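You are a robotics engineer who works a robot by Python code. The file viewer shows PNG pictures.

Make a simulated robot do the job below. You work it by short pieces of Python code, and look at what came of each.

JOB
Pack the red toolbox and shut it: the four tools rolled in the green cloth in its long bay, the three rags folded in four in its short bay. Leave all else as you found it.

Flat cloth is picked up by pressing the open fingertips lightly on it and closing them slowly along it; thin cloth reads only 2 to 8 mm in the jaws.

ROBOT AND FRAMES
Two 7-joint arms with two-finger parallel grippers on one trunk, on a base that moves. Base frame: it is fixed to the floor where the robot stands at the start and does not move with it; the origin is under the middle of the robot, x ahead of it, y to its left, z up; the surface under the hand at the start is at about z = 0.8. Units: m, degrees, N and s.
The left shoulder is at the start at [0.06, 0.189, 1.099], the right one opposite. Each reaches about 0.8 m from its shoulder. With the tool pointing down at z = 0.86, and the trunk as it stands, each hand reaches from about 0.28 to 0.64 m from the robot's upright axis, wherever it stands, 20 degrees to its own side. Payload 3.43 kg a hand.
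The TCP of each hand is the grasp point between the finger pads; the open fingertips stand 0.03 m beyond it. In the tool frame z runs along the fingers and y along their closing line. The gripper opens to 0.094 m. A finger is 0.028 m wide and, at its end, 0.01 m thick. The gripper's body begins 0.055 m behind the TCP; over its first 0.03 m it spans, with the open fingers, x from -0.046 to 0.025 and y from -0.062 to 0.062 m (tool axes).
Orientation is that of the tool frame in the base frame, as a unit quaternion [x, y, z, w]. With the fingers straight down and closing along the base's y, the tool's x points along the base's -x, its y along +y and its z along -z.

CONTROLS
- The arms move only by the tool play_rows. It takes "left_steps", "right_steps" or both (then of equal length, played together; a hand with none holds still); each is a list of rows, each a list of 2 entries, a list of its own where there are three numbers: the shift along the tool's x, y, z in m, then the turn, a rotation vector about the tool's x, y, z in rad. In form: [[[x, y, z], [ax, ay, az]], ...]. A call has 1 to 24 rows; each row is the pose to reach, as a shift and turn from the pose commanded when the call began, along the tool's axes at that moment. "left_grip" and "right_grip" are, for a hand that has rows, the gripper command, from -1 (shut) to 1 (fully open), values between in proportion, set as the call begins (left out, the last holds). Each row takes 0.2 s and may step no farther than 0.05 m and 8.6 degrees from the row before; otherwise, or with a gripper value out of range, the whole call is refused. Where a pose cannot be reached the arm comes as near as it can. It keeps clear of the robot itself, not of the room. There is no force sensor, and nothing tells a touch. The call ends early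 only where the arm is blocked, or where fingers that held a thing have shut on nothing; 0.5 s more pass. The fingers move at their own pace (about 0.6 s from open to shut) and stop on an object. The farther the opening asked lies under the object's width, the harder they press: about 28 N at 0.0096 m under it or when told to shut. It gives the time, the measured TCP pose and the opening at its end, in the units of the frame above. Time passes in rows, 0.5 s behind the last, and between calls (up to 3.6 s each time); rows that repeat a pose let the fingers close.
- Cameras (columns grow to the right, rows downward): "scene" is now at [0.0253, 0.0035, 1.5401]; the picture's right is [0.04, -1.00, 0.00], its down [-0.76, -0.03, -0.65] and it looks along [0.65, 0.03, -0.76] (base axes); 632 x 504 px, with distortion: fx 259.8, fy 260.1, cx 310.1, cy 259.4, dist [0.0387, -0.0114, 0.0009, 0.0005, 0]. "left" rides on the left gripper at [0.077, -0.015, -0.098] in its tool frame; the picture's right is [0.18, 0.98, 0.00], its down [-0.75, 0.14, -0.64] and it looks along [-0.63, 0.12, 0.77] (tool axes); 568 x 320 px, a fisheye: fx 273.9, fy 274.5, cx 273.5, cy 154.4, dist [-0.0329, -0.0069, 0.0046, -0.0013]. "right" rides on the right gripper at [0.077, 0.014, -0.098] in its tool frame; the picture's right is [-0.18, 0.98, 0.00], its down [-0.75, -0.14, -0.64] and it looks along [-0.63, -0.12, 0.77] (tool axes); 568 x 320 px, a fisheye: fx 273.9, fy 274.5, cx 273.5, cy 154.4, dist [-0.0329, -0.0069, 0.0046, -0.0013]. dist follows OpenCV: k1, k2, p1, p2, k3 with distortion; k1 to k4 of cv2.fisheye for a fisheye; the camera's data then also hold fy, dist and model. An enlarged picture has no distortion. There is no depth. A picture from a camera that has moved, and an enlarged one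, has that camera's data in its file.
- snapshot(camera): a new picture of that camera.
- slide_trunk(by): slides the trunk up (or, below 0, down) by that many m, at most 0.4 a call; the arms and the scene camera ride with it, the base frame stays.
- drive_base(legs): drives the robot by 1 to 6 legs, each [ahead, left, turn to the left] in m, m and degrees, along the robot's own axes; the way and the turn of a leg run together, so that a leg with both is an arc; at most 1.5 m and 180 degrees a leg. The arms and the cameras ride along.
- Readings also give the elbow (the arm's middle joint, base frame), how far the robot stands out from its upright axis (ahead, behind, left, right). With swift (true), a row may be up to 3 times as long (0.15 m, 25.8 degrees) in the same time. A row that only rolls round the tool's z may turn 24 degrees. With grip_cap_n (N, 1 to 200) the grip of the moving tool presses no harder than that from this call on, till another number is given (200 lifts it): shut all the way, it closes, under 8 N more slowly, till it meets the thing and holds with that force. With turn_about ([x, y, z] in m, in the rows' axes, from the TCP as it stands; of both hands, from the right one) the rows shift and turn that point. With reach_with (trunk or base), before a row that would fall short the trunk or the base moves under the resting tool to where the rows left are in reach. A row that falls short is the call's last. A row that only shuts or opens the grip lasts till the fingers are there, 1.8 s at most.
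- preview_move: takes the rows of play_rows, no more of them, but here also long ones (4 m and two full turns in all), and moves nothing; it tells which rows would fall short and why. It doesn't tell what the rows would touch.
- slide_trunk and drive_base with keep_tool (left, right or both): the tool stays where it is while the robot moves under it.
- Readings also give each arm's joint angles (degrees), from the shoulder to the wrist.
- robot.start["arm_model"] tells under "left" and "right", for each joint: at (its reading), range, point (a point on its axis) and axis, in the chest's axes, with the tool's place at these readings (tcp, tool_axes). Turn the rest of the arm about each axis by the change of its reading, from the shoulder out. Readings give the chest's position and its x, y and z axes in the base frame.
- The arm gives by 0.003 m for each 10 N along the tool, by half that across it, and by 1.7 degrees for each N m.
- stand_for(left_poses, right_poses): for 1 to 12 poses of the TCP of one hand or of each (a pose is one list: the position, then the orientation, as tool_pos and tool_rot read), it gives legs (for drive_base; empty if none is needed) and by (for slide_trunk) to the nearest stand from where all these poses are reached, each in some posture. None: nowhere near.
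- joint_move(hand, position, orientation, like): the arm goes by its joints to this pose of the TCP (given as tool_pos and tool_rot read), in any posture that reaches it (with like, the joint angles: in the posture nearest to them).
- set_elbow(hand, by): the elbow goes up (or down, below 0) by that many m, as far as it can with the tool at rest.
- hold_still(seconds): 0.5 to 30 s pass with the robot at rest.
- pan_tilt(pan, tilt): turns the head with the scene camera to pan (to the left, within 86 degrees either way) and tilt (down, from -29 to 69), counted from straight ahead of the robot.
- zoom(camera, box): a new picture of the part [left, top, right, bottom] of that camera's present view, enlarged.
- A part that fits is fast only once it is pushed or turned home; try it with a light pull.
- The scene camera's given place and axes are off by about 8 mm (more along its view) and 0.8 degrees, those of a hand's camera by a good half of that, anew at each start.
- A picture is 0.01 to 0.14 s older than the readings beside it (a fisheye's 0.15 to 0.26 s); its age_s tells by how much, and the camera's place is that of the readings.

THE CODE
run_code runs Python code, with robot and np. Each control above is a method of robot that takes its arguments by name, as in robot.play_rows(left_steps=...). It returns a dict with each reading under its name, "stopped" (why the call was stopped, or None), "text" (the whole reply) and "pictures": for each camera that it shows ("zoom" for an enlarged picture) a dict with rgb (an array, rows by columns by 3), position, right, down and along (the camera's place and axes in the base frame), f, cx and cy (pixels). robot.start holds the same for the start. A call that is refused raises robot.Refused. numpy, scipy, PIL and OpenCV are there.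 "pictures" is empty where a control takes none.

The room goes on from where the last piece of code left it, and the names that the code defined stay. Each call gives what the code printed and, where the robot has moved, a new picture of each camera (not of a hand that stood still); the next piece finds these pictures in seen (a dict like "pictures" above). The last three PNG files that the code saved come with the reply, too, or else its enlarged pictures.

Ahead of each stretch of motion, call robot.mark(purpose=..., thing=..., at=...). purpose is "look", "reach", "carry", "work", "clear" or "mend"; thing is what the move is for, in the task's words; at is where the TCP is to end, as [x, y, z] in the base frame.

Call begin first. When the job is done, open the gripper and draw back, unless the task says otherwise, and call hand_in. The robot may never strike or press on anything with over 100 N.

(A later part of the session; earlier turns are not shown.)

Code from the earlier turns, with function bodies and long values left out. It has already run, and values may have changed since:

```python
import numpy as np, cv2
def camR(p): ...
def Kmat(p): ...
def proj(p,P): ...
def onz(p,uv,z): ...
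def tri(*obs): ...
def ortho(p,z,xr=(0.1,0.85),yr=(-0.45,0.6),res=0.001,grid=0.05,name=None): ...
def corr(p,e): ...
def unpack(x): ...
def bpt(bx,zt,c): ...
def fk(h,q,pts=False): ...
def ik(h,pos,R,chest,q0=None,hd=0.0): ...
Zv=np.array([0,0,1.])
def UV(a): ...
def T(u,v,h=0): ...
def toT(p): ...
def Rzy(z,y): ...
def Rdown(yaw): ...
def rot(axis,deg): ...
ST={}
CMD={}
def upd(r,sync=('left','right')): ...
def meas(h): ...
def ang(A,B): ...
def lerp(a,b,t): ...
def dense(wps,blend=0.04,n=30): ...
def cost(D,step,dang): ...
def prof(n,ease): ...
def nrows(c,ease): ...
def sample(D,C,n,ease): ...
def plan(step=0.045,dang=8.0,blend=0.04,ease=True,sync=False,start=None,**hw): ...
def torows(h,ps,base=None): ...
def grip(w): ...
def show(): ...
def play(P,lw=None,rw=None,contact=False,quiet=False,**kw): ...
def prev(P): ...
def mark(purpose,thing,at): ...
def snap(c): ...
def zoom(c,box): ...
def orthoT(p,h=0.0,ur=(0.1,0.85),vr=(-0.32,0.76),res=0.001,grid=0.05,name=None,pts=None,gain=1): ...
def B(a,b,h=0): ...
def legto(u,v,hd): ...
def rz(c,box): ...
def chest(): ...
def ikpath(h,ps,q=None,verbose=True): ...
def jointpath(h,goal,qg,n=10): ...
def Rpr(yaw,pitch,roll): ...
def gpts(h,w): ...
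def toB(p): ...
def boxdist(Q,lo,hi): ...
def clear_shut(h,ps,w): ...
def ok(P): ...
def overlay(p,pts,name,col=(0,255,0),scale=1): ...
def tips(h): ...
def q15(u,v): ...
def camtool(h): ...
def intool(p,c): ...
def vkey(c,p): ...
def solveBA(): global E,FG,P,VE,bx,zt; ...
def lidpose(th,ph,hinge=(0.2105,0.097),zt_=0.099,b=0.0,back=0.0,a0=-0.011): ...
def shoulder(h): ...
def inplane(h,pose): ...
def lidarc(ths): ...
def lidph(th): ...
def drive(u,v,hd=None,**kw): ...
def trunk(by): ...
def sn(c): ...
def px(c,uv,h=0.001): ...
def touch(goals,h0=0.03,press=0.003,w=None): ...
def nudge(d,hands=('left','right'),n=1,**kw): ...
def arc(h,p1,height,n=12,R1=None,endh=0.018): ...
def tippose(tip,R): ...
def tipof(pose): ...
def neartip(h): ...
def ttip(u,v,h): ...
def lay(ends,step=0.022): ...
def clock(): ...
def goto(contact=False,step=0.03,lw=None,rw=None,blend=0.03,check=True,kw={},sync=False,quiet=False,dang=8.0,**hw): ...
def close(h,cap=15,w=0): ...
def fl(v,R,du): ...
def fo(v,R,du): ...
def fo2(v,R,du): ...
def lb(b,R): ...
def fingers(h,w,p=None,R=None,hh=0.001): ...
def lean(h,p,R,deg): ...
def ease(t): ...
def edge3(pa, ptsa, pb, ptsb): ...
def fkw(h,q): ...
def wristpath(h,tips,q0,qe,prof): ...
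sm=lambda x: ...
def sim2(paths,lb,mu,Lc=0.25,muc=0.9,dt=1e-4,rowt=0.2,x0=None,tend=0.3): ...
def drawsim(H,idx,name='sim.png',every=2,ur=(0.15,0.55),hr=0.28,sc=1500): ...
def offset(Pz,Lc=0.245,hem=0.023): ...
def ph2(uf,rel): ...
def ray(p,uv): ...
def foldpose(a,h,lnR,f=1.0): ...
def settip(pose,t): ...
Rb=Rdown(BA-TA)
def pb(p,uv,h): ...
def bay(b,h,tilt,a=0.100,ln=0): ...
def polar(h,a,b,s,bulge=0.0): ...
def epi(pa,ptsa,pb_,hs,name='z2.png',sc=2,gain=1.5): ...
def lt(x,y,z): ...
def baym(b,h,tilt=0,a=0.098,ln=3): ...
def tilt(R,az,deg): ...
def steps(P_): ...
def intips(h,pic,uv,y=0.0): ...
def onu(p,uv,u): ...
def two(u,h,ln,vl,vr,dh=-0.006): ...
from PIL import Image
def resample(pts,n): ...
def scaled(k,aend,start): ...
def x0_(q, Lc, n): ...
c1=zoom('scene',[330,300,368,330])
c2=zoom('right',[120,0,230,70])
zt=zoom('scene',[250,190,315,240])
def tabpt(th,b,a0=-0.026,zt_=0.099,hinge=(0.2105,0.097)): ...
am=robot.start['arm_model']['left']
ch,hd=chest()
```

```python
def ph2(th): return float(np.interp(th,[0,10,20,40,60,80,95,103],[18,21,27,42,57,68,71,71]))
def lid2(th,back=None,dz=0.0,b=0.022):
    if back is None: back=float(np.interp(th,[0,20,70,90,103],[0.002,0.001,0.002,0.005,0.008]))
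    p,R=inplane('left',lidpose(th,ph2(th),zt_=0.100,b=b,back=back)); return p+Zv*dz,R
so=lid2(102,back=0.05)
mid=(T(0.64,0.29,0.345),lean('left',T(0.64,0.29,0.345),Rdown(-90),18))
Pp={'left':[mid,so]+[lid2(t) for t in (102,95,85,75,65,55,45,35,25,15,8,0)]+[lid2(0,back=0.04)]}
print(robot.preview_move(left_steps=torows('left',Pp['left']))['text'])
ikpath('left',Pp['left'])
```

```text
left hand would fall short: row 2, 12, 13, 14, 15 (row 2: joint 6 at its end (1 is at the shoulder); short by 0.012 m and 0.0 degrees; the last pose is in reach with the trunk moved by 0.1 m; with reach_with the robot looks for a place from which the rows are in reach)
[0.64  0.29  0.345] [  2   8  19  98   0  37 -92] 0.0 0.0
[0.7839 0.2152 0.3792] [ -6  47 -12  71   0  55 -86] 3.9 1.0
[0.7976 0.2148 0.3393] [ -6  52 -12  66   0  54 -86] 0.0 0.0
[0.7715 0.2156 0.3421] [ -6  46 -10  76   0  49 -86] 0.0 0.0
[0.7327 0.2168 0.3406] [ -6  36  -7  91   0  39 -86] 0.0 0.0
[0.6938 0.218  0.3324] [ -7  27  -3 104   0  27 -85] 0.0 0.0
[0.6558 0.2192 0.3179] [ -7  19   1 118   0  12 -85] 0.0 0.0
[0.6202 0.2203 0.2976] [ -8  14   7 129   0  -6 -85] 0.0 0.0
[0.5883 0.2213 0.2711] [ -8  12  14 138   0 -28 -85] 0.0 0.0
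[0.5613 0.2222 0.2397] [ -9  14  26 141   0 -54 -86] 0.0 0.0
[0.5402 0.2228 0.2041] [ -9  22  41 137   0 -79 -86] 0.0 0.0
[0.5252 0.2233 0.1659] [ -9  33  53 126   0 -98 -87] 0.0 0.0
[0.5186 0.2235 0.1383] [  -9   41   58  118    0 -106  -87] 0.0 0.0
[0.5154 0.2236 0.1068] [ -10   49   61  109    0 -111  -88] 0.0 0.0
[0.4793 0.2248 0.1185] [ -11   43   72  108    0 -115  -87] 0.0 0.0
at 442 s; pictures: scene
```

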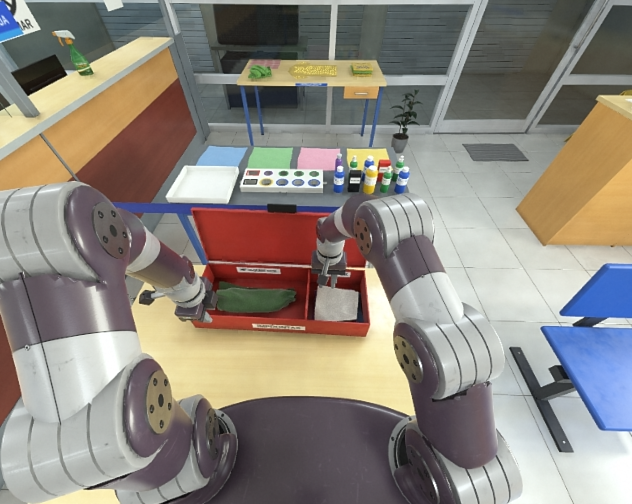

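```python
pat=[bay(b_,h_,0,a=a_) for a_,b_,h_ in [(0.086,-0.165,0.135),(0.066,-0.195,0.112),(0.049,-0.219,0.088),(0.042,-0.228,0.060),(0.041,-0.229,0.038),(0.041,-0.229,0.027)]]
up_=[bay(b_,h_,0,a=a_) for a_,b_,h_ in [(0.041,-0.229,0.040),(0.044,-0.226,0.070),(0.050,-0.218,0.105)]]
steps({'right':pat+up_})
if ok({'right':pat+up_}):
    mark('work','white rag',pat[-1][0])
    r=play({'right':pat},contact=True)
    mark('clear','white rag',up_[-1][0])
    r=play({'right':up_})
    z=zoom('scene',[295,255,385,340]); Image.fromarray(z['rgb']).save('z.png')
    a=zoom('right',[130,0,400,200]); Image.fromarray(a['rgb']).resize((1000,1000)).save('a.png')
```

```text
right 9 max turn 0.0 max step 0.043
err {'right': ([0.0008, -0.0001, -0.0], np.float64(0.22))}
left T [0.5053 0.3689 0.2203] w 0.0239 q [18.0, 2.5, 32.8, 119.7, 0.5, 14.9, -108.9]
right T [ 0.5812 -0.0295  0.057 ] w 0.0258 q [-11.4, 43.9, 28.9, 91.3, -0.2, 16.0, 13.0]
t 443.1 base T [0.1468 0.0879] -13.5 chest z 1.1914 stopped None
err {'right': ([0.0003, 0.0009, 0.0001], np.float64(0.19))}
left T [0.5052 0.3691 0.2203] w 0.0239 q [17.9, 2.6, 32.8, 119.6, 0.4, 15.0, -108.8]
right T [ 0.5898 -0.0179  0.1351] w 0.0258 q [-12.7, 33.8, 25.0, 95.5, -0.1, 25.6, 14.2]
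t 444.2 base T [0.1468 0.0879] -13.5 chest z 1.1913 stopped None
at 444 s; pictures: scene, right, z.png, a.png
```

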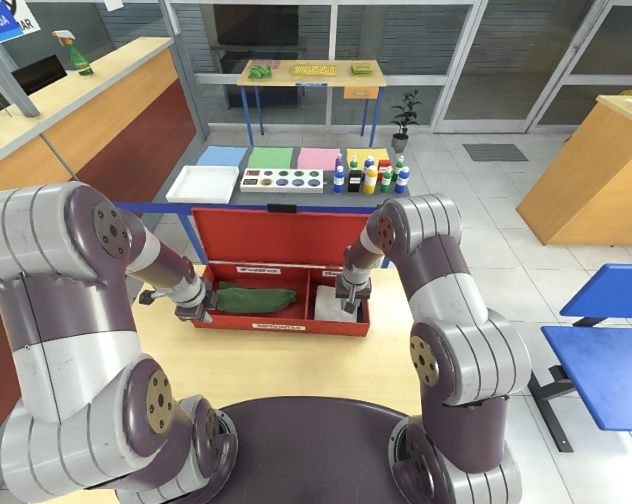

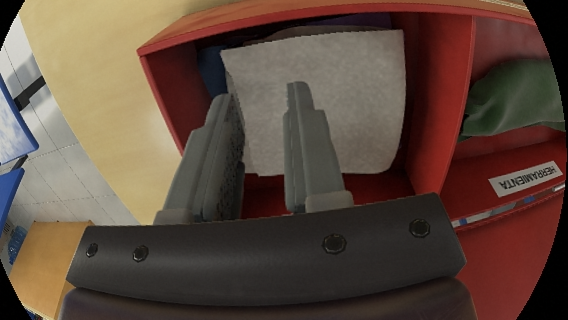

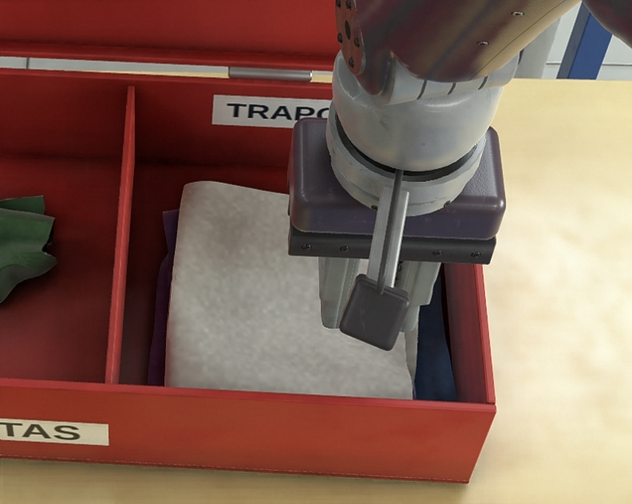

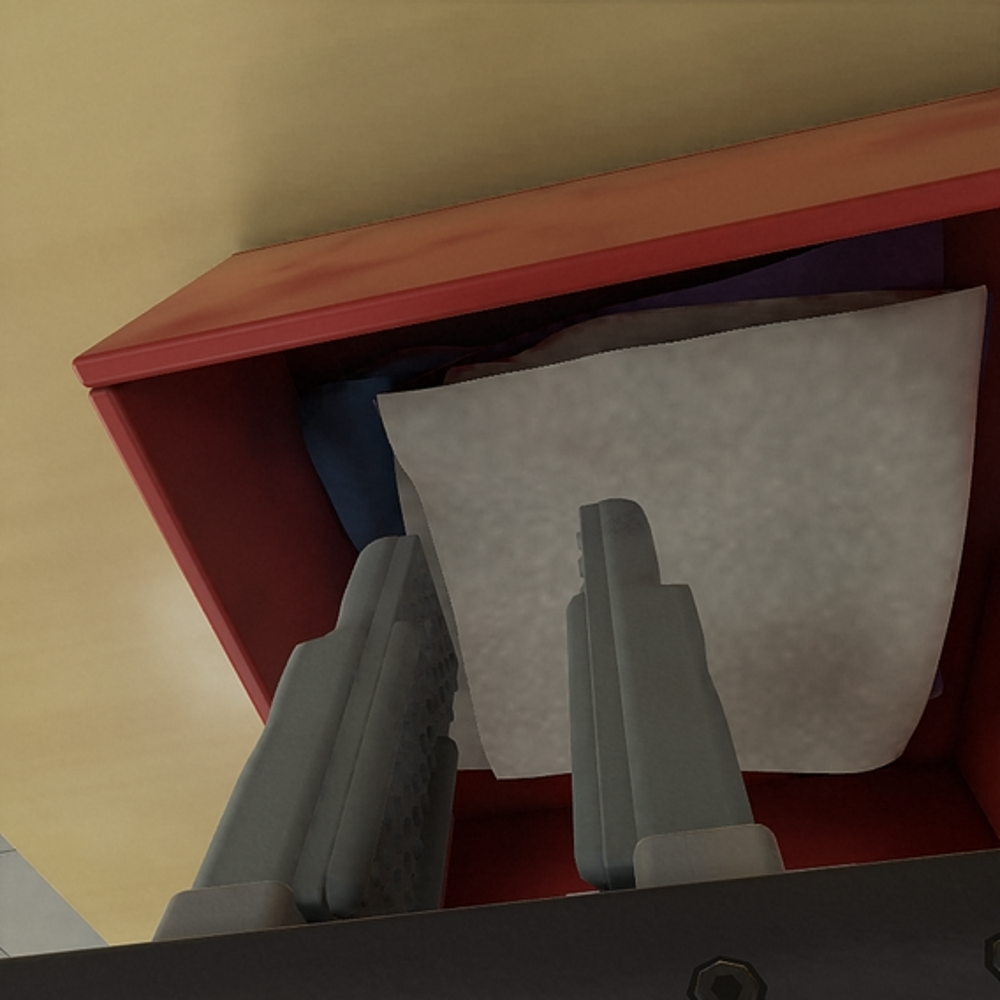

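```python
mark('reach','red toolbox lid',lid2(102)[0])
r=trunk(0.11)
def ph2(th): return float(np.interp(th,[0,10,20,40,60,80,95,103],[18,21,27,42,57,68,73,74]))
so=lid2(102,back=0.05)
Pp={'left':[so]+[lid2(t) for t in (102,95,85,75,65,55,45,35,25,15,8,0)]+[lid2(0,back=0.04)]}
print(robot.preview_move(left_steps=torows('left',Pp['left']))['text'])
ikpath('left',Pp['left'])
z=zoom('scene',[200,240,390,370]); Image.fromarray(z['rgb']).resize((1106,882)).save('z.png')
```

```text
stopped None
left T [0.5063 0.3692 0.3299] w 0.0239 q [18.0, 2.5, 33.1, 119.4, 0.5, 14.8, -108.9]
right T [ 0.5908 -0.0183  0.2439] w 0.0258 q [-12.7, 35.0, 23.3, 96.6, -0.1, 25.1, 14.1]
t 446.0 base T [0.1468 0.0879] -13.5 chest z 1.302 stopped None
every row is in reach
[0.7872 0.2151 0.3803] [ -6  47   8  62   0  47 -86] 0.0 0.0
[0.7989 0.2147 0.3397] [ -6  53   8  58   0  45 -86] 0.0 0.0
[0.7723 0.2155 0.3424] [ -6  45  13  68   0  38 -86] 0.0 0.0
[0.733  0.2168 0.3407] [ -6  34  19  81   0  26 -86] 0.0 0.0
[0.6938 0.218  0.3324] [ -7  25  25  93   0  12 -85] 0.0 0.0
[0.6558 0.2192 0.3179] [ -7  19  32 104   0  -4 -85] 0.0 0.0
[0.6202 0.2203 0.2976] [ -8  15  40 111   0 -22 -85] 0.0 0.0
[0.5883 0.2213 0.2711] [ -8  15  50 115   0 -43 -85] 0.0 0.0
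[0.5613 0.2222 0.2397] [ -9  20  61 112   0 -64 -86] 0.0 0.0
[0.5402 0.2228 0.2041] [ -9  30  71 102   0 -82 -86] 0.0 0.0
[0.5252 0.2233 0.1659] [ -9  43  76  89   0 -94 -87] 0.0 0.0
[0.5186 0.2235 0.1383] [-10  53  77  79   0 -99 -87] 0.0 0.0
[0.5154 0.2236 0.1068] [ -10   64   76   70    0 -102  -87] 0.0 0.0
[0.4793 0.2248 0.1185] [ -11   63   80   73    0 -108  -87] 0.0 0.0
at 446 s; pictures: scene, right, left, z.png
```

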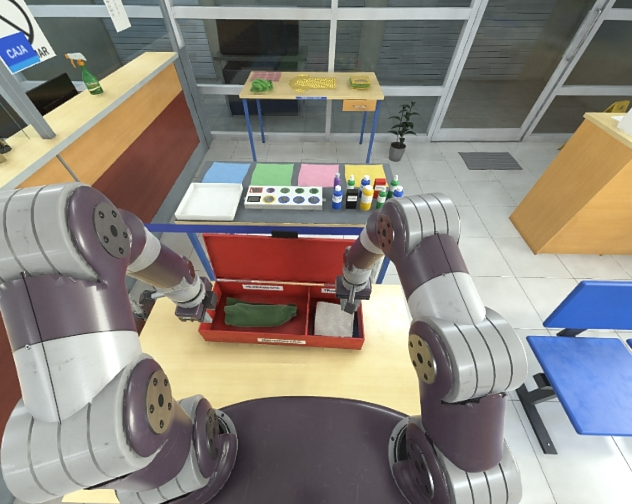

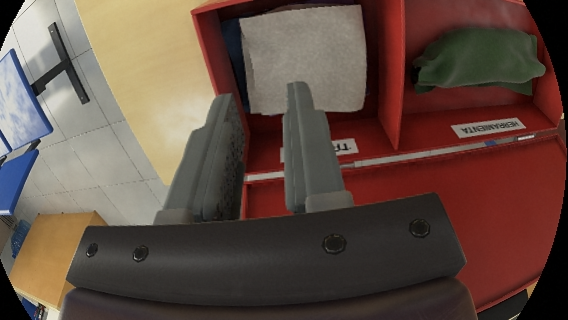

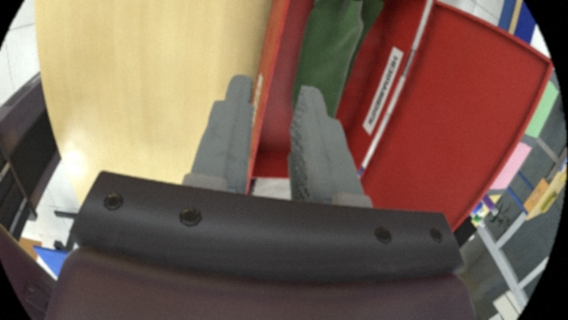

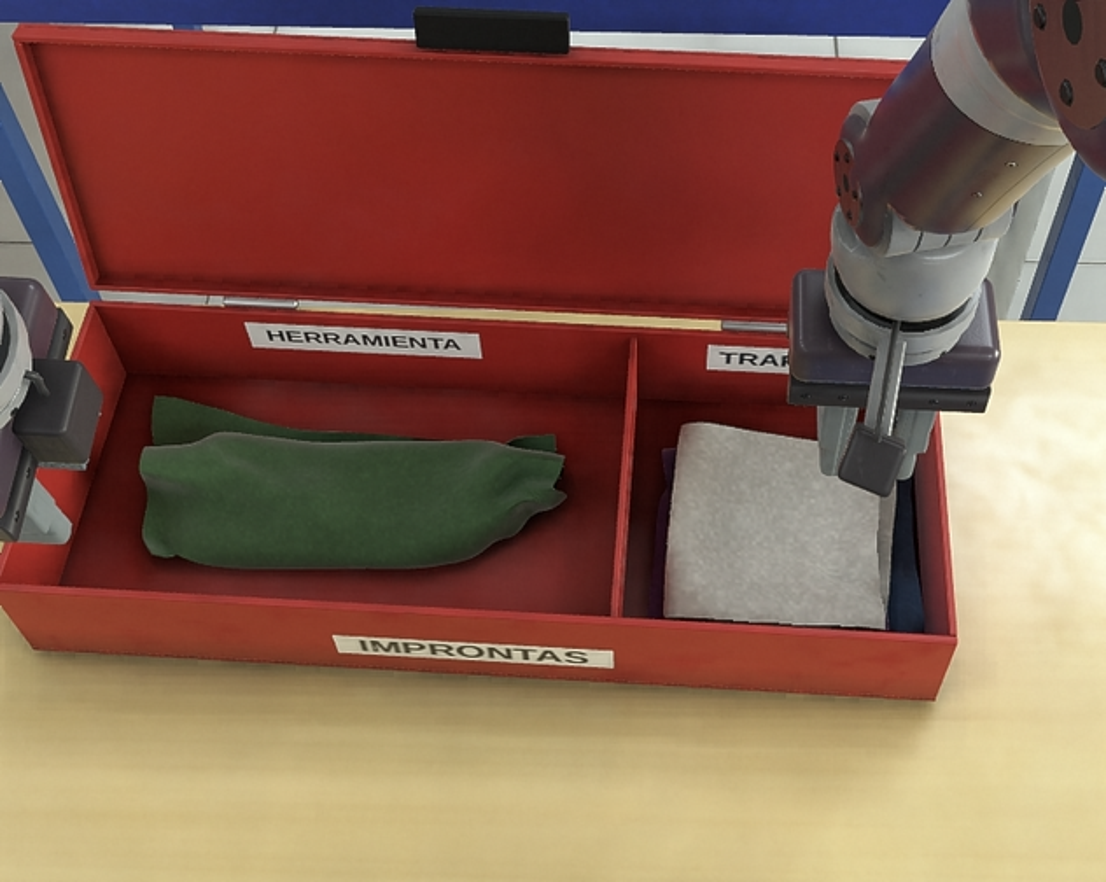

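```python
mid=(T(0.68,0.268,0.382),slerpR(CMD['left'][1],so[1],0.65) if 'slerpR' in globals() else lerp(CMD['left'],so,0.65)[1])
pRr=T(0.43,-0.10,0.26)
P=plan(step=0.04,blend=0.05,left=[mid,so],right=[(pRr,Rb)])
steps(P); print(np.round([toT(p[0]) for p in P['left']],3))
if ok(P):
    mark('reach','red toolbox lid',lid2(102)[0])
    r=play(P,lw=0.05,rw=0.094)
    pl=snap('left'); Image.fromarray(pl['rgb']).resize((1136,640)).save('l.png')
    s=snap('scene'); c=proj(s,tabpt(102,0)); print(c)
    z=zoom('scene',[c[0]-35,c[1]-35,c[0]+35,c[1]+25]); Image.fromarray(z['rgb']).save('z.png')
```

```text
left 10 max turn 0.9 max step 0.037
right 10 max turn 0.0 max step 0.02
[[0.525 0.358 0.335]
 [0.556 0.34  0.345]
 [0.587 0.322 0.354]
 [0.617 0.304 0.363]
 [0.648 0.286 0.372]
 [0.68  0.269 0.379]
 [0.713 0.252 0.381]
 [0.746 0.235 0.381]
 [0.772 0.222 0.381]
 [0.787 0.215 0.38 ]]
err {'left': ([-0.0019, -0.0006, 0.0004], np.float64(0.14)), 'right': ([-0.0012, 0.0007, 0.0007], np.float64(0.32))}
left T [0.7855 0.2141 0.3807] w 0.0499 q [-5.8, 45.1, 10.3, 61.4, 0.0, 46.8, -85.9]
right T [ 0.4287 -0.0995  0.2607] w 0.0938 q [-1.2, 10.8, 36.2, 129.8, -3.0, 3.0, 5.9]
t 448.5 base T [0.1468 0.0879] -13.5 chest z 1.3022 stopped None
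[284.3451 230.3006]
at 449 s; pictures: scene, right, left, l.png, z.png
```

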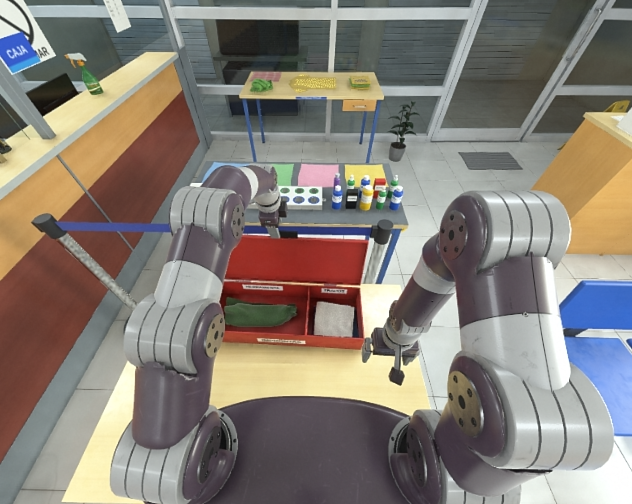

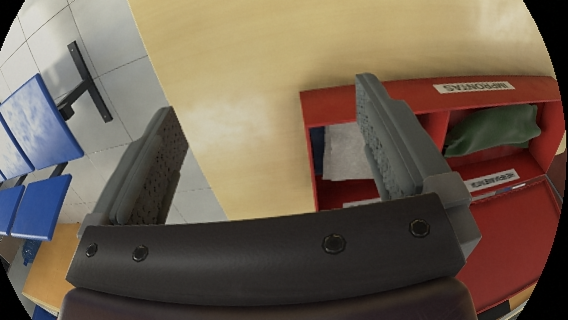

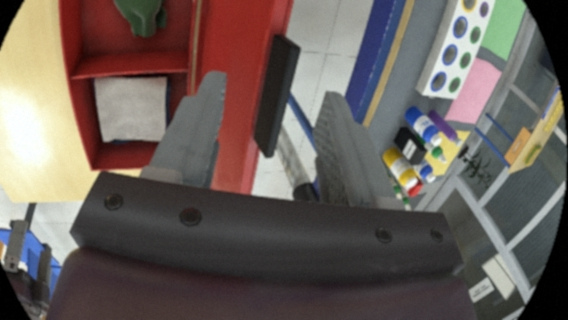

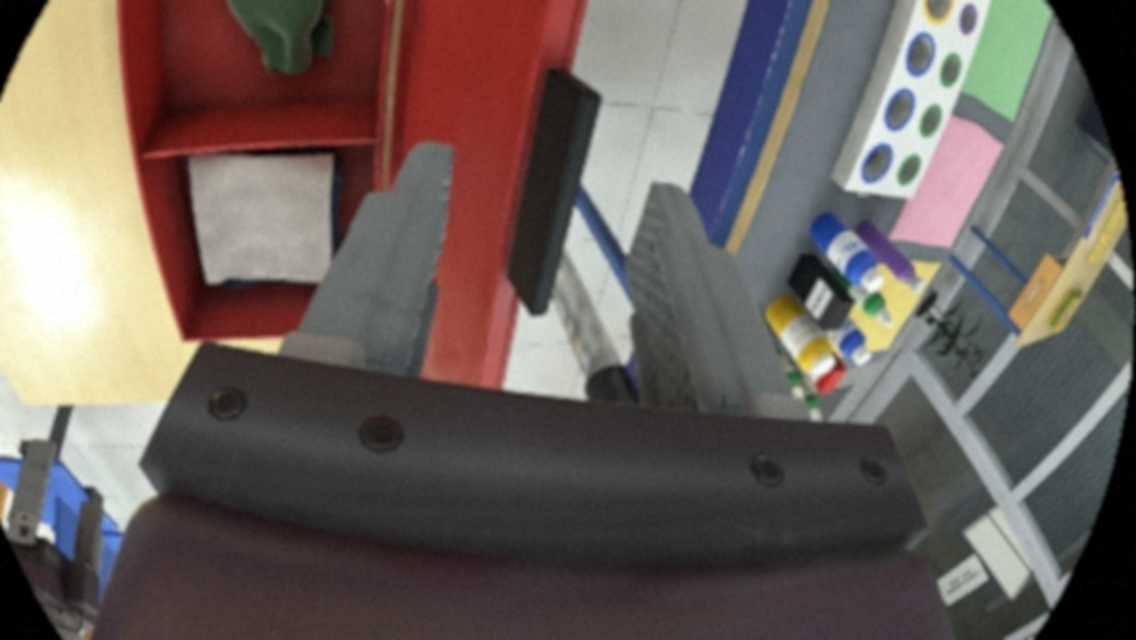

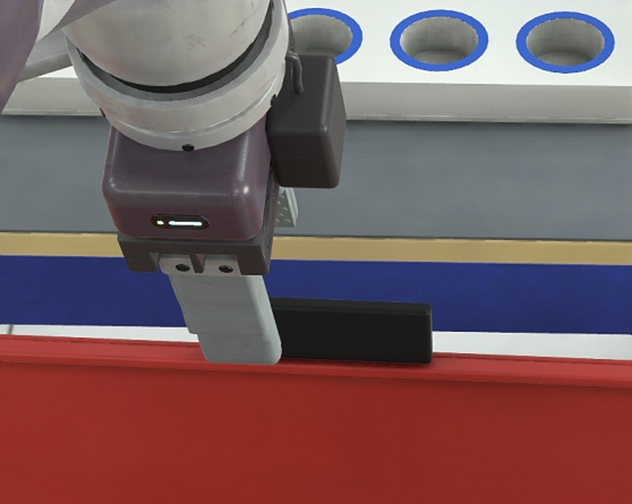

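```python
for th in (98,100,102,104,106):
    print(th,[(2*proj(pl,tabpt(th,b_))).round().tolist() for b_ in (0.045,-0.045)],[(2*proj(pl,tabpt(th,b_,a0=0))).round().tolist() for b_ in (0.045,-0.045)])
p_,res=tri((pl,(538/2,312/2)),(z,(429,306))); print(toB(p_).round(4),res, toB(tabpt(102,-0.045)).round(4))
p_,res=tri((pl,(508/2,275/2)),(z,(431,363))); print(toB(p_).round(4),res, toB(tabpt(102,-0.045,a0=0)).round(4))
```

```text
98 [[540.0, 96.0], [496.0, 330.0]] [[507.0, 68.0], [474.0, 286.0]]
100 [[565.0, 97.0], [516.0, 327.0]] [[528.0, 69.0], [491.0, 284.0]]
102 [[589.0, 98.0], [535.0, 323.0]] [[548.0, 69.0], [507.0, 281.0]]
104 [[612.0, 98.0], [554.0, 318.0]] [[567.0, 70.0], [522.0, 278.0]]
106 [[632.0, 98.0], [571.0, 313.0]] [[584.0, 71.0], [537.0, 274.0]]
[ 0.2636 -0.0437  0.3233] [0.0001, 0.0001] [ 0.2616 -0.045   0.3279]
[ 0.257  -0.0445  0.2985] [0.0007, 0.0007] [ 0.2562 -0.045   0.3025]
at 449 s; pictures: none, as the robot has not moved
```

```python
dn=[lid2(102.4,back=b_) for b_ in (0.030,0.014,0.006)]
ths=[101.5,98.5,93,86,78,70,62,54,46,38,30,23,16,10,5.5,2.5,0.5]
arc=[lid2(t,back=float(np.interp(t,[0,20,70,90,103],[0.002,0.001,0.001,0.003,0.006]))) for t in ths]+[lid2(0,dz=-0.003)]
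steps({'left':dn+arc})
if ok({'left':dn+arc}):
    r=play({'left':dn},lw=0.034,contact=True)
    pl=snap('left'); Image.fromarray(pl['rgb']).resize((1136,640)).save('l.png')
```

```text
left 21 max turn 6.0 max step 0.033
err {'left': ([0.0004, 0.0006, -0.0002], np.float64(0.15))}
left T [0.8013 0.2153 0.3375] w 0.0329 q [-5.4, 52.3, 10.1, 56.4, 0.1, 45.2, -86.3]
right T [ 0.4291 -0.0996  0.2606] w 0.0938 q [-1.2, 10.8, 36.3, 129.7, -3.3, 3.1, 6.1]
t 450.7 base T [0.1468 0.0879] -13.5 chest z 1.3022 stopped None
at 451 s; pictures: scene, left, l.png
```

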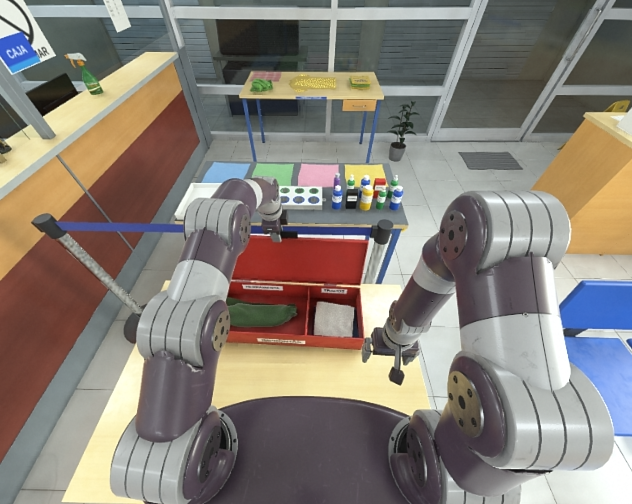

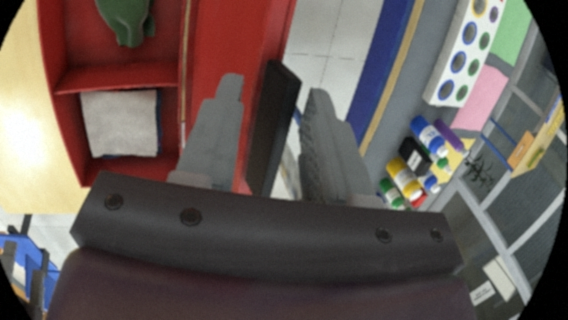

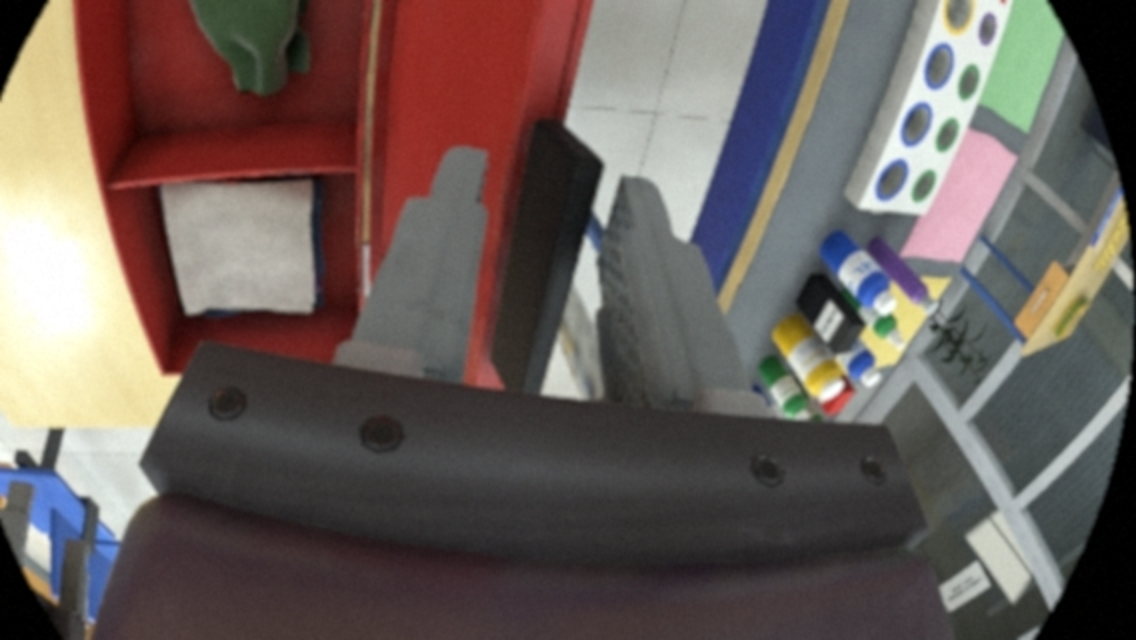

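```python
arc=[lid2(t,back=float(np.interp(t,[0,20,70,90,103],[0.002,0.000,-0.001,0.001,0.004]))) for t in ths]+[lid2(0,dz=-0.003)]
if ok({'left':arc}):
    mark('work','red toolbox lid',arc[-1][0])
    r=play({'left':arc},lw=0.026,contact=True)
    pl=snap('left'); Image.fromarray(pl['rgb']).resize((1136,640)).save('l.png')
    z=zoom('scene',[265,290,385,365]); Image.fromarray(z['rgb']).resize((1106,882)).save('z.png')
    a=zoom('right',[280,50,568,200]); Image.fromarray(a['rgb']).resize((1000,1000)).save('a.png')
```

```text
err {'left': ([-0.0006, 0.001, 0.0011], np.float64(0.23))}
left T [0.5146 0.2245 0.1049] w 0.026 q [-9.1, 62.9, 78.0, 68.2, 0.0, -100.9, -87.5]
right T [ 0.4291 -0.0997  0.2606] w 0.0938 q [-1.2, 10.9, 36.1, 129.6, -3.1, 3.3, 6.0]
t 454.8 base T [0.1468 0.0879] -13.5 chest z 1.3013 stopped None
at 455 s; pictures: scene, left, l.png, z.png, a.png
```

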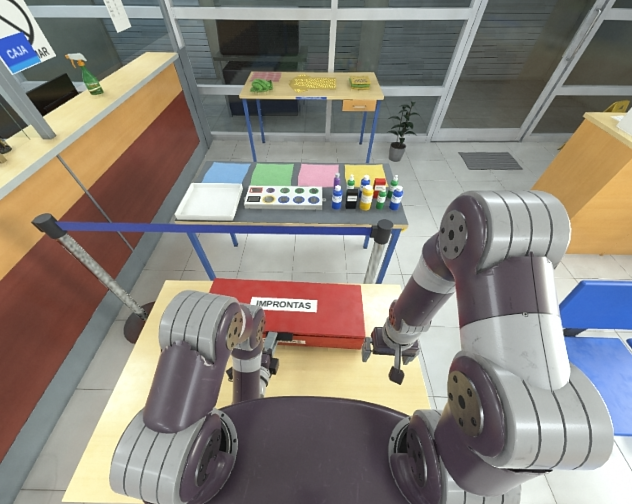

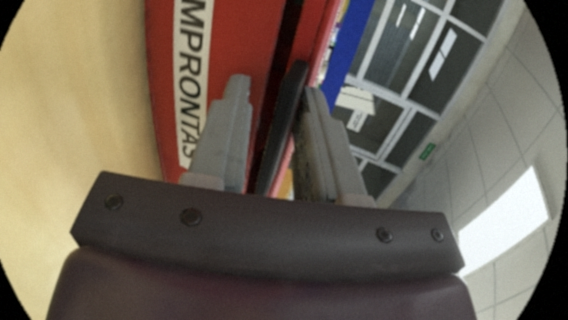

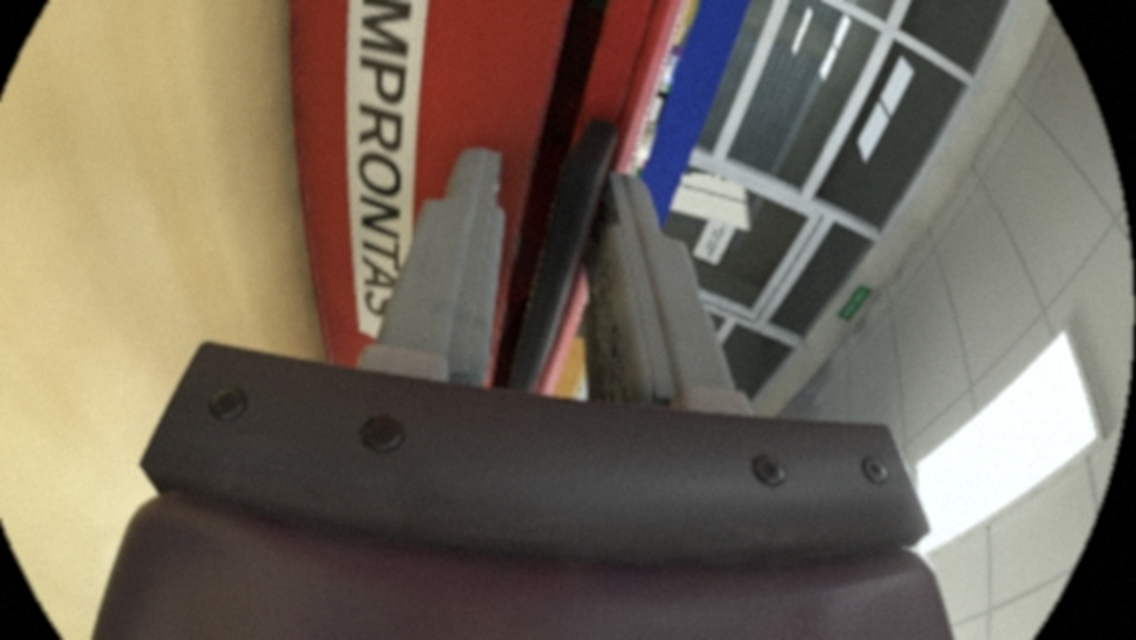

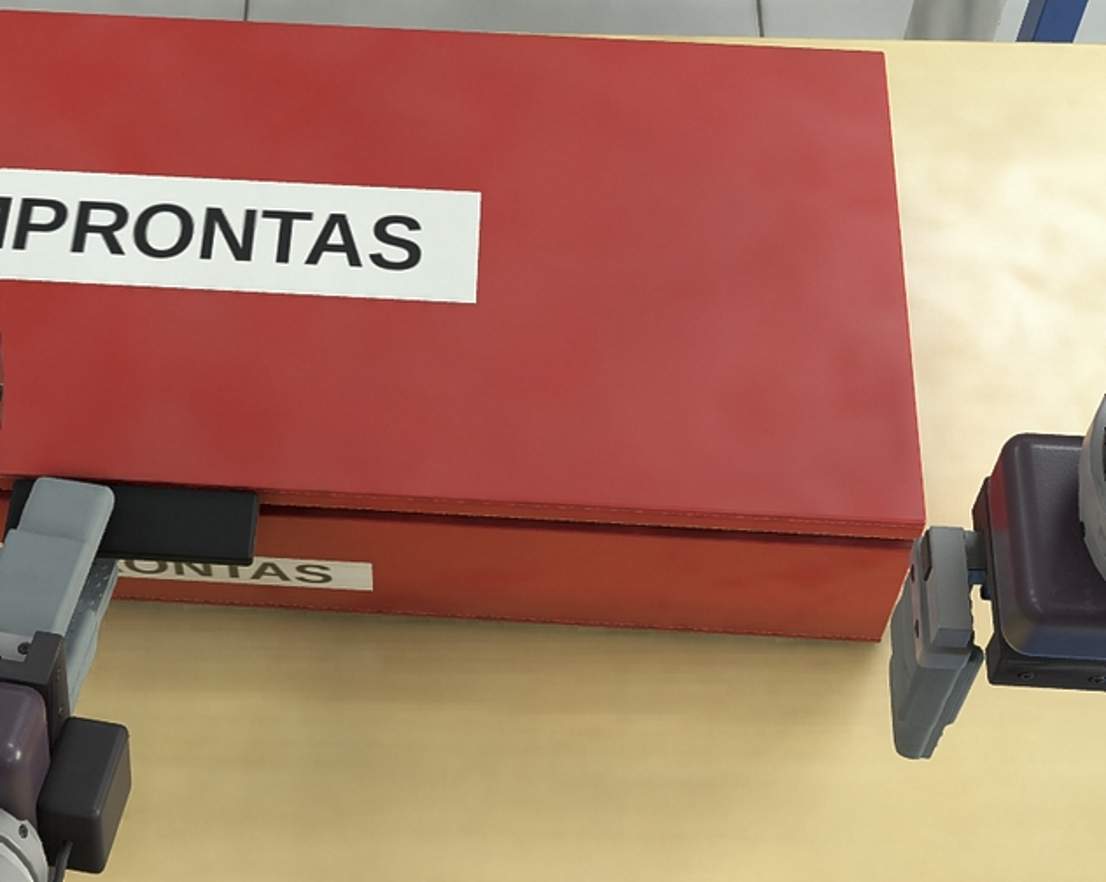

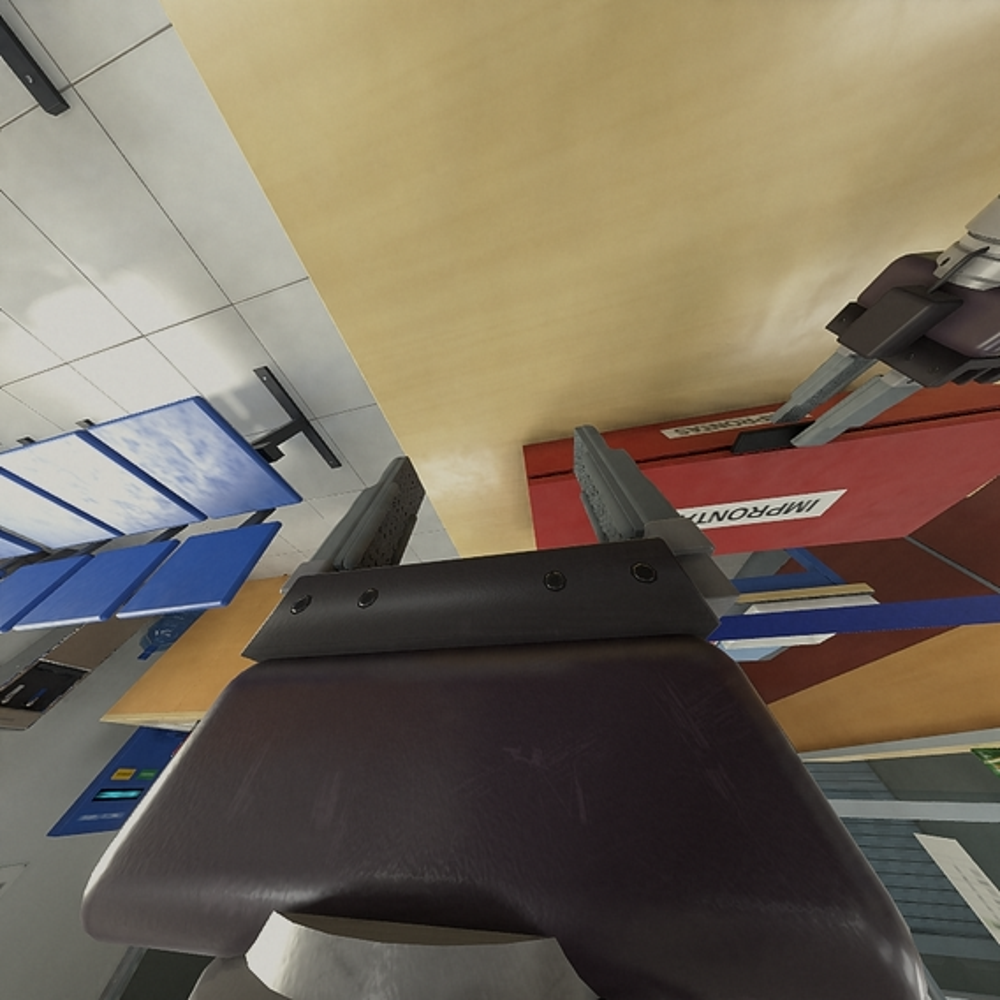

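```python
P={'left':[lid2(0,dz=-0.009),lid2(0,dz=-0.0135)]}
if ok(P):
    mark('work','red toolbox lid',P['left'][-1][0])
    r=play(P,contact=True)
    pl=zoom('left',[200,0,360,160]); Image.fromarray(pl['rgb']).resize((900,900)).save('l.png')
    z=zoom('scene',[265,305,375,365]); Image.fromarray(z['rgb']).resize((1106,882)).save('z.png')
    a=zoom('right',[280,50,520,150]); Image.fromarray(a['rgb']).resize((1000,1000)).save('a.png')
```

```text
err {'left': ([-0.0007, 0.0008, 0.0028], np.float64(0.33))}
left T [0.5145 0.2243 0.0961] w 0.0274 q [-9.3, 65.8, 77.3, 65.5, 0.3, -100.9, -87.5]
right T [ 0.4283 -0.0995  0.2608] w 0.0938 q [-1.2, 10.9, 36.1, 129.6, -3.1, 3.3, 6.0]
t 455.5 base T [0.1468 0.0879] -13.5 chest z 1.3015 stopped None
at 456 s; pictures: scene, left, l.png, z.png, a.png
```

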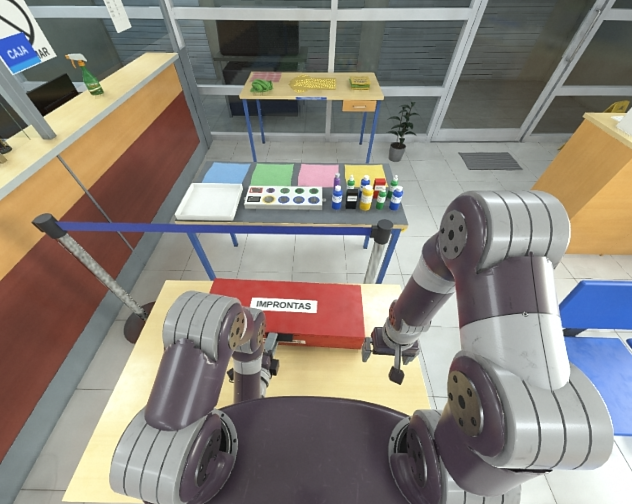

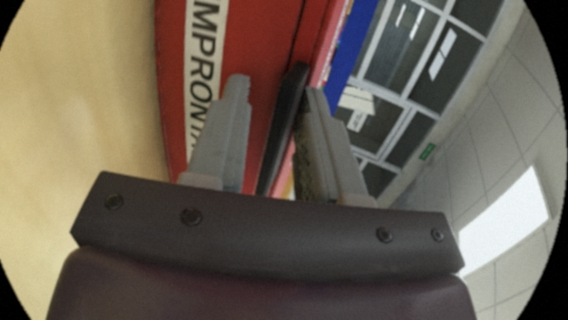

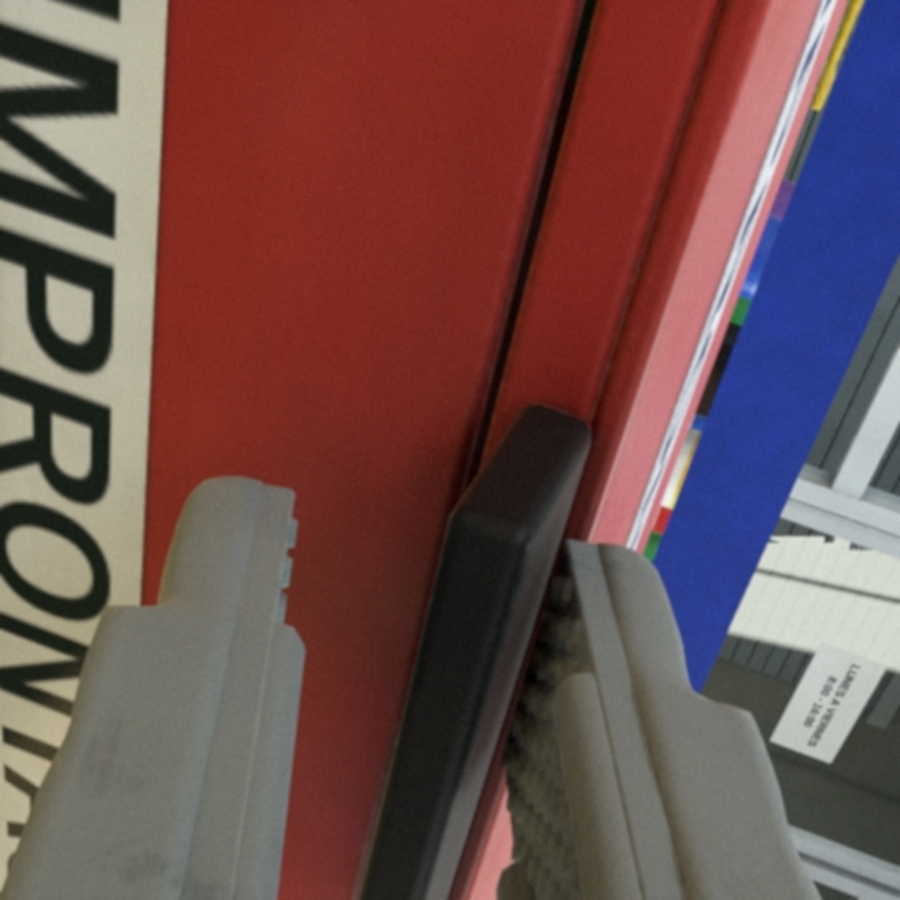

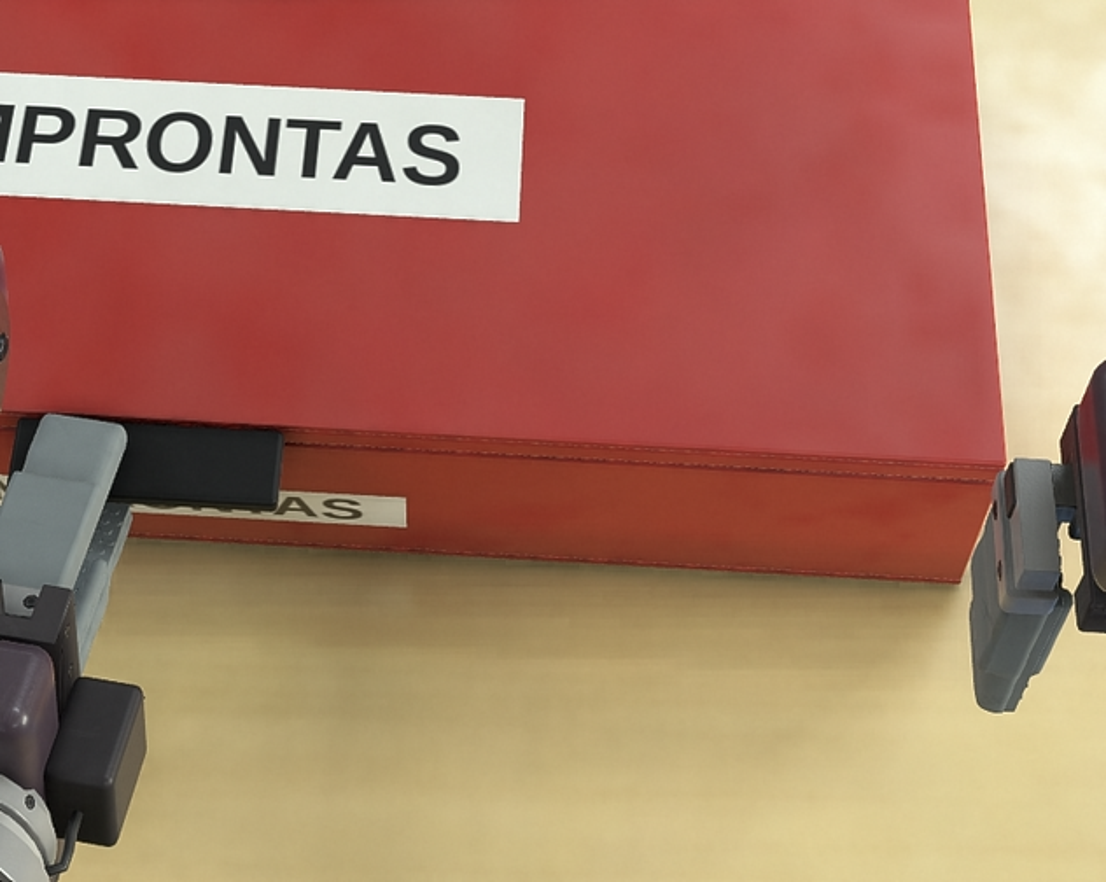

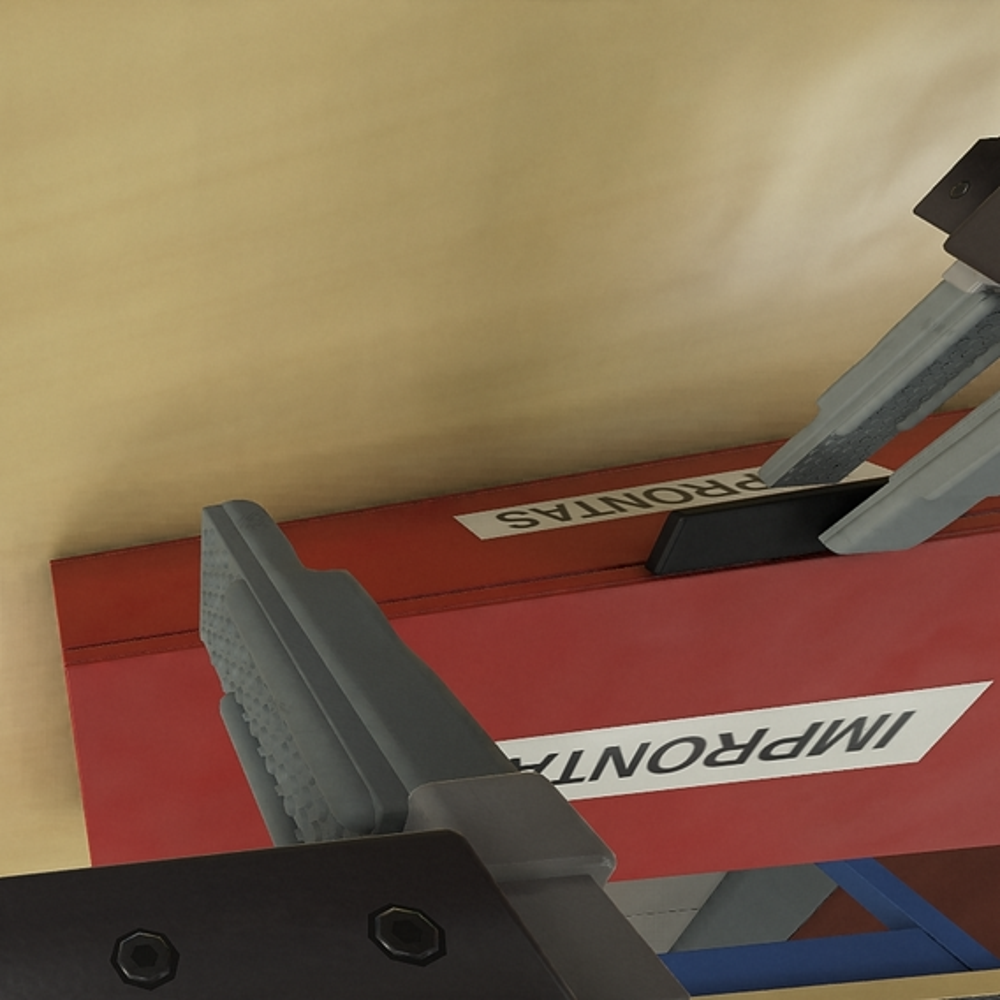

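```python
def lidback(back,dz,ph):
    p,R=inplane('left',lidpose(0,ph,zt_=0.100,b=0.022,back=back)); return p+Zv*dz,R
P={'left':[lidback(0.005,-0.009,18),lidback(0.02,-0.006,19),lidback(0.045,-0.002,23),lidback(0.07,0.002,29),lidback(0.092,0.004,35),lidback(0.105,0.005,39)]}
steps(P); print(np.round([toT(p[0]) for p in P['left']],3))
if ok(P):
    mark('clear','red toolbox lid',P['left'][-1][0])
    r=play(P,lw=0.094)
    pl=zoom('left',[180,0,380,200]); Image.fromarray(pl['rgb']).resize((900,900)).save('l.png')
    z=zoom('scene',[185,265,385,385]); Image.fromarray(z['rgb']).resize((1106,882)).save('z.png')
    a=zoom('right',[280,50,520,150]); Image.fromarray(a['rgb']).resize((1000,1000)).save('a.png')
```

```text
left 6 max turn 6.1 max step 0.029
[[0.513 0.224 0.099]
 [0.499 0.224 0.107]
 [0.476 0.225 0.123]
 [0.458 0.225 0.146]
 [0.445 0.226 0.168]
 [0.439 0.226 0.184]]
left hand would fall short: row 4, 5, 6 (row 4: the arm would meet the robot's body; short by 0.009 m and 2.0 degrees; no clear posture reaches the last pose from here; it does with the base -0.071 m ahead and 0.071 to the left; it does with the tool turned by [11.0, 28.0, -3.0] degrees about the base axes; with reach_with the robot looks for a place from which the rows are in reach)
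at 456 s; pictures: scene
```

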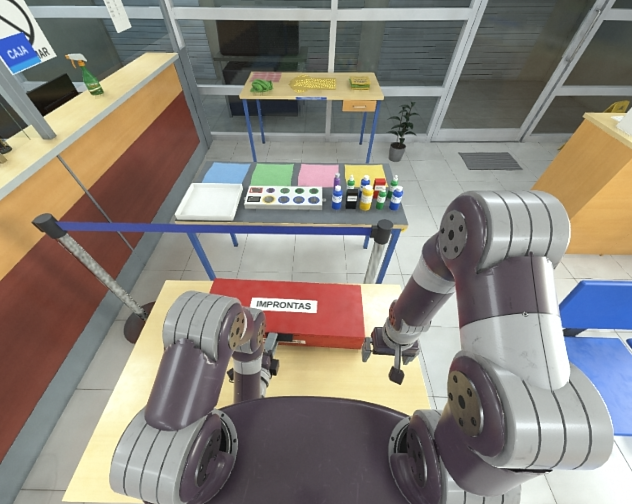

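```python
def tp(a_,b_,h_,ph):
    R=lidpose(0,ph)[1]; p=B(a_,b_,h_)-R[:,2]*0.03
    return inplane('left',(p,R))
print(toB(tipof(CMD['left'])).round(4))
P={'left':[tp(*x_) for x_ in [(-0.006,0.022,0.089,18),(-0.02,0.023,0.092,19),(-0.042,0.026,0.094,25),(-0.062,0.032,0.096,32),(-0.078,0.04,0.099,39),(-0.092,0.048,0.104,46),(-0.102,0.056,0.111,53),(-0.108,0.06,0.117,59)]]}
steps(P)
if ok(P):
    mark('clear','red toolbox lid',P['left'][-1][0])
    r=play(P,lw=0.094)
    pl=snap('left'); Image.fromarray(pl['rgb']).resize((1136,640)).save('l.png')
    z=zoom('scene',[185,265,385,385]); Image.fromarray(z['rgb']).resize((1106,882)).save('z.png')
    a=zoom('right',[280,50,520,150]); Image.fromarray(a['rgb']).resize((1000,1000)).save('a.png')
```

```text
[-0.0037  0.0181  0.084 ]
left 8 max turn 7.1 max step 0.022
left hand would fall short: row 5, 6, 7, 8 (row 5: the arm would meet the robot's body; short by 0.009 m and 4.0 degrees; the last pose is in reach with the trunk moved by 0.1 m; with reach_with the robot looks for a place from which the rows are in reach)
at 456 s; pictures: scene
```

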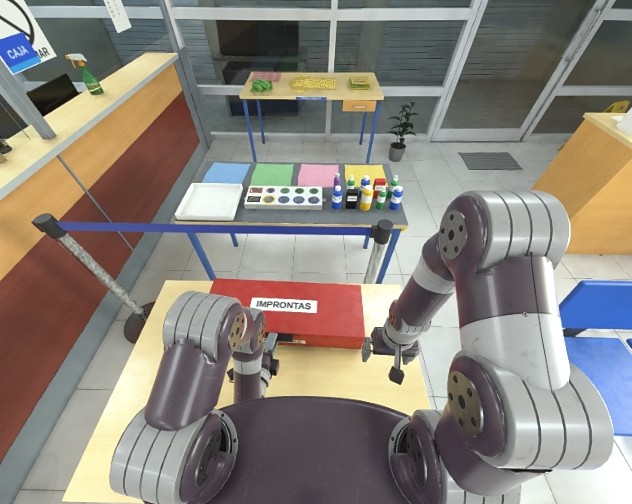

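```python
c0=[(-0.006,0.022,0.089,18),(-0.02,0.023,0.092,19)]
cands={
 'low':c0+[(-0.042,0.024,0.090,22),(-0.066,0.026,0.084,25),(-0.088,0.028,0.078,28),(-0.102,0.03,0.074,30)],
 'low2':c0+[(-0.042,0.024,0.088,25),(-0.062,0.026,0.080,32),(-0.08,0.028,0.072,39),(-0.096,0.03,0.066,46),(-0.106,0.03,0.064,52)],
 'left':c0+[(-0.042,0.03,0.094,22),(-0.062,0.05,0.094,26),(-0.078,0.08,0.094,31),(-0.09,0.11,0.094,36),(-0.098,0.13,0.094,39)],
 'up':c0+[(-0.04,0.024,0.098,25),(-0.052,0.026,0.112,32),(-0.055,0.03,0.135,39),(-0.05,0.035,0.16,46),(-0.045,0.04,0.18,53)],
}
for k_,c_ in cands.items():
    print(k_,robot.preview_move(left_steps=torows('left',[tp(*x_) for x_ in c_]))['text'][:200])
```

```text
low every row is in reach
low2 left hand would fall short: row 7 (row 7: the arm would meet the robot's body; short by 0.003 m and 3.0 degrees; the last pose is in reach with the trunk moved by 0.05 m; with reach_with the robot loo
left left hand would fall short: row 6, 7 (row 6: the arm would meet the robot's body; short by 0.02 m and 5.0 degrees; the last pose is in reach with the trunk moved by 0.05 m; with reach_with the robot l
up left hand would fall short: row 4, 5, 6, 7 (row 4: the arm would meet the robot's body; short by 0.006 m and 2.0 degrees; another posture of the arm reaches the last pose; with reach_with the robot lo
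at 456 s; pictures: scene
```

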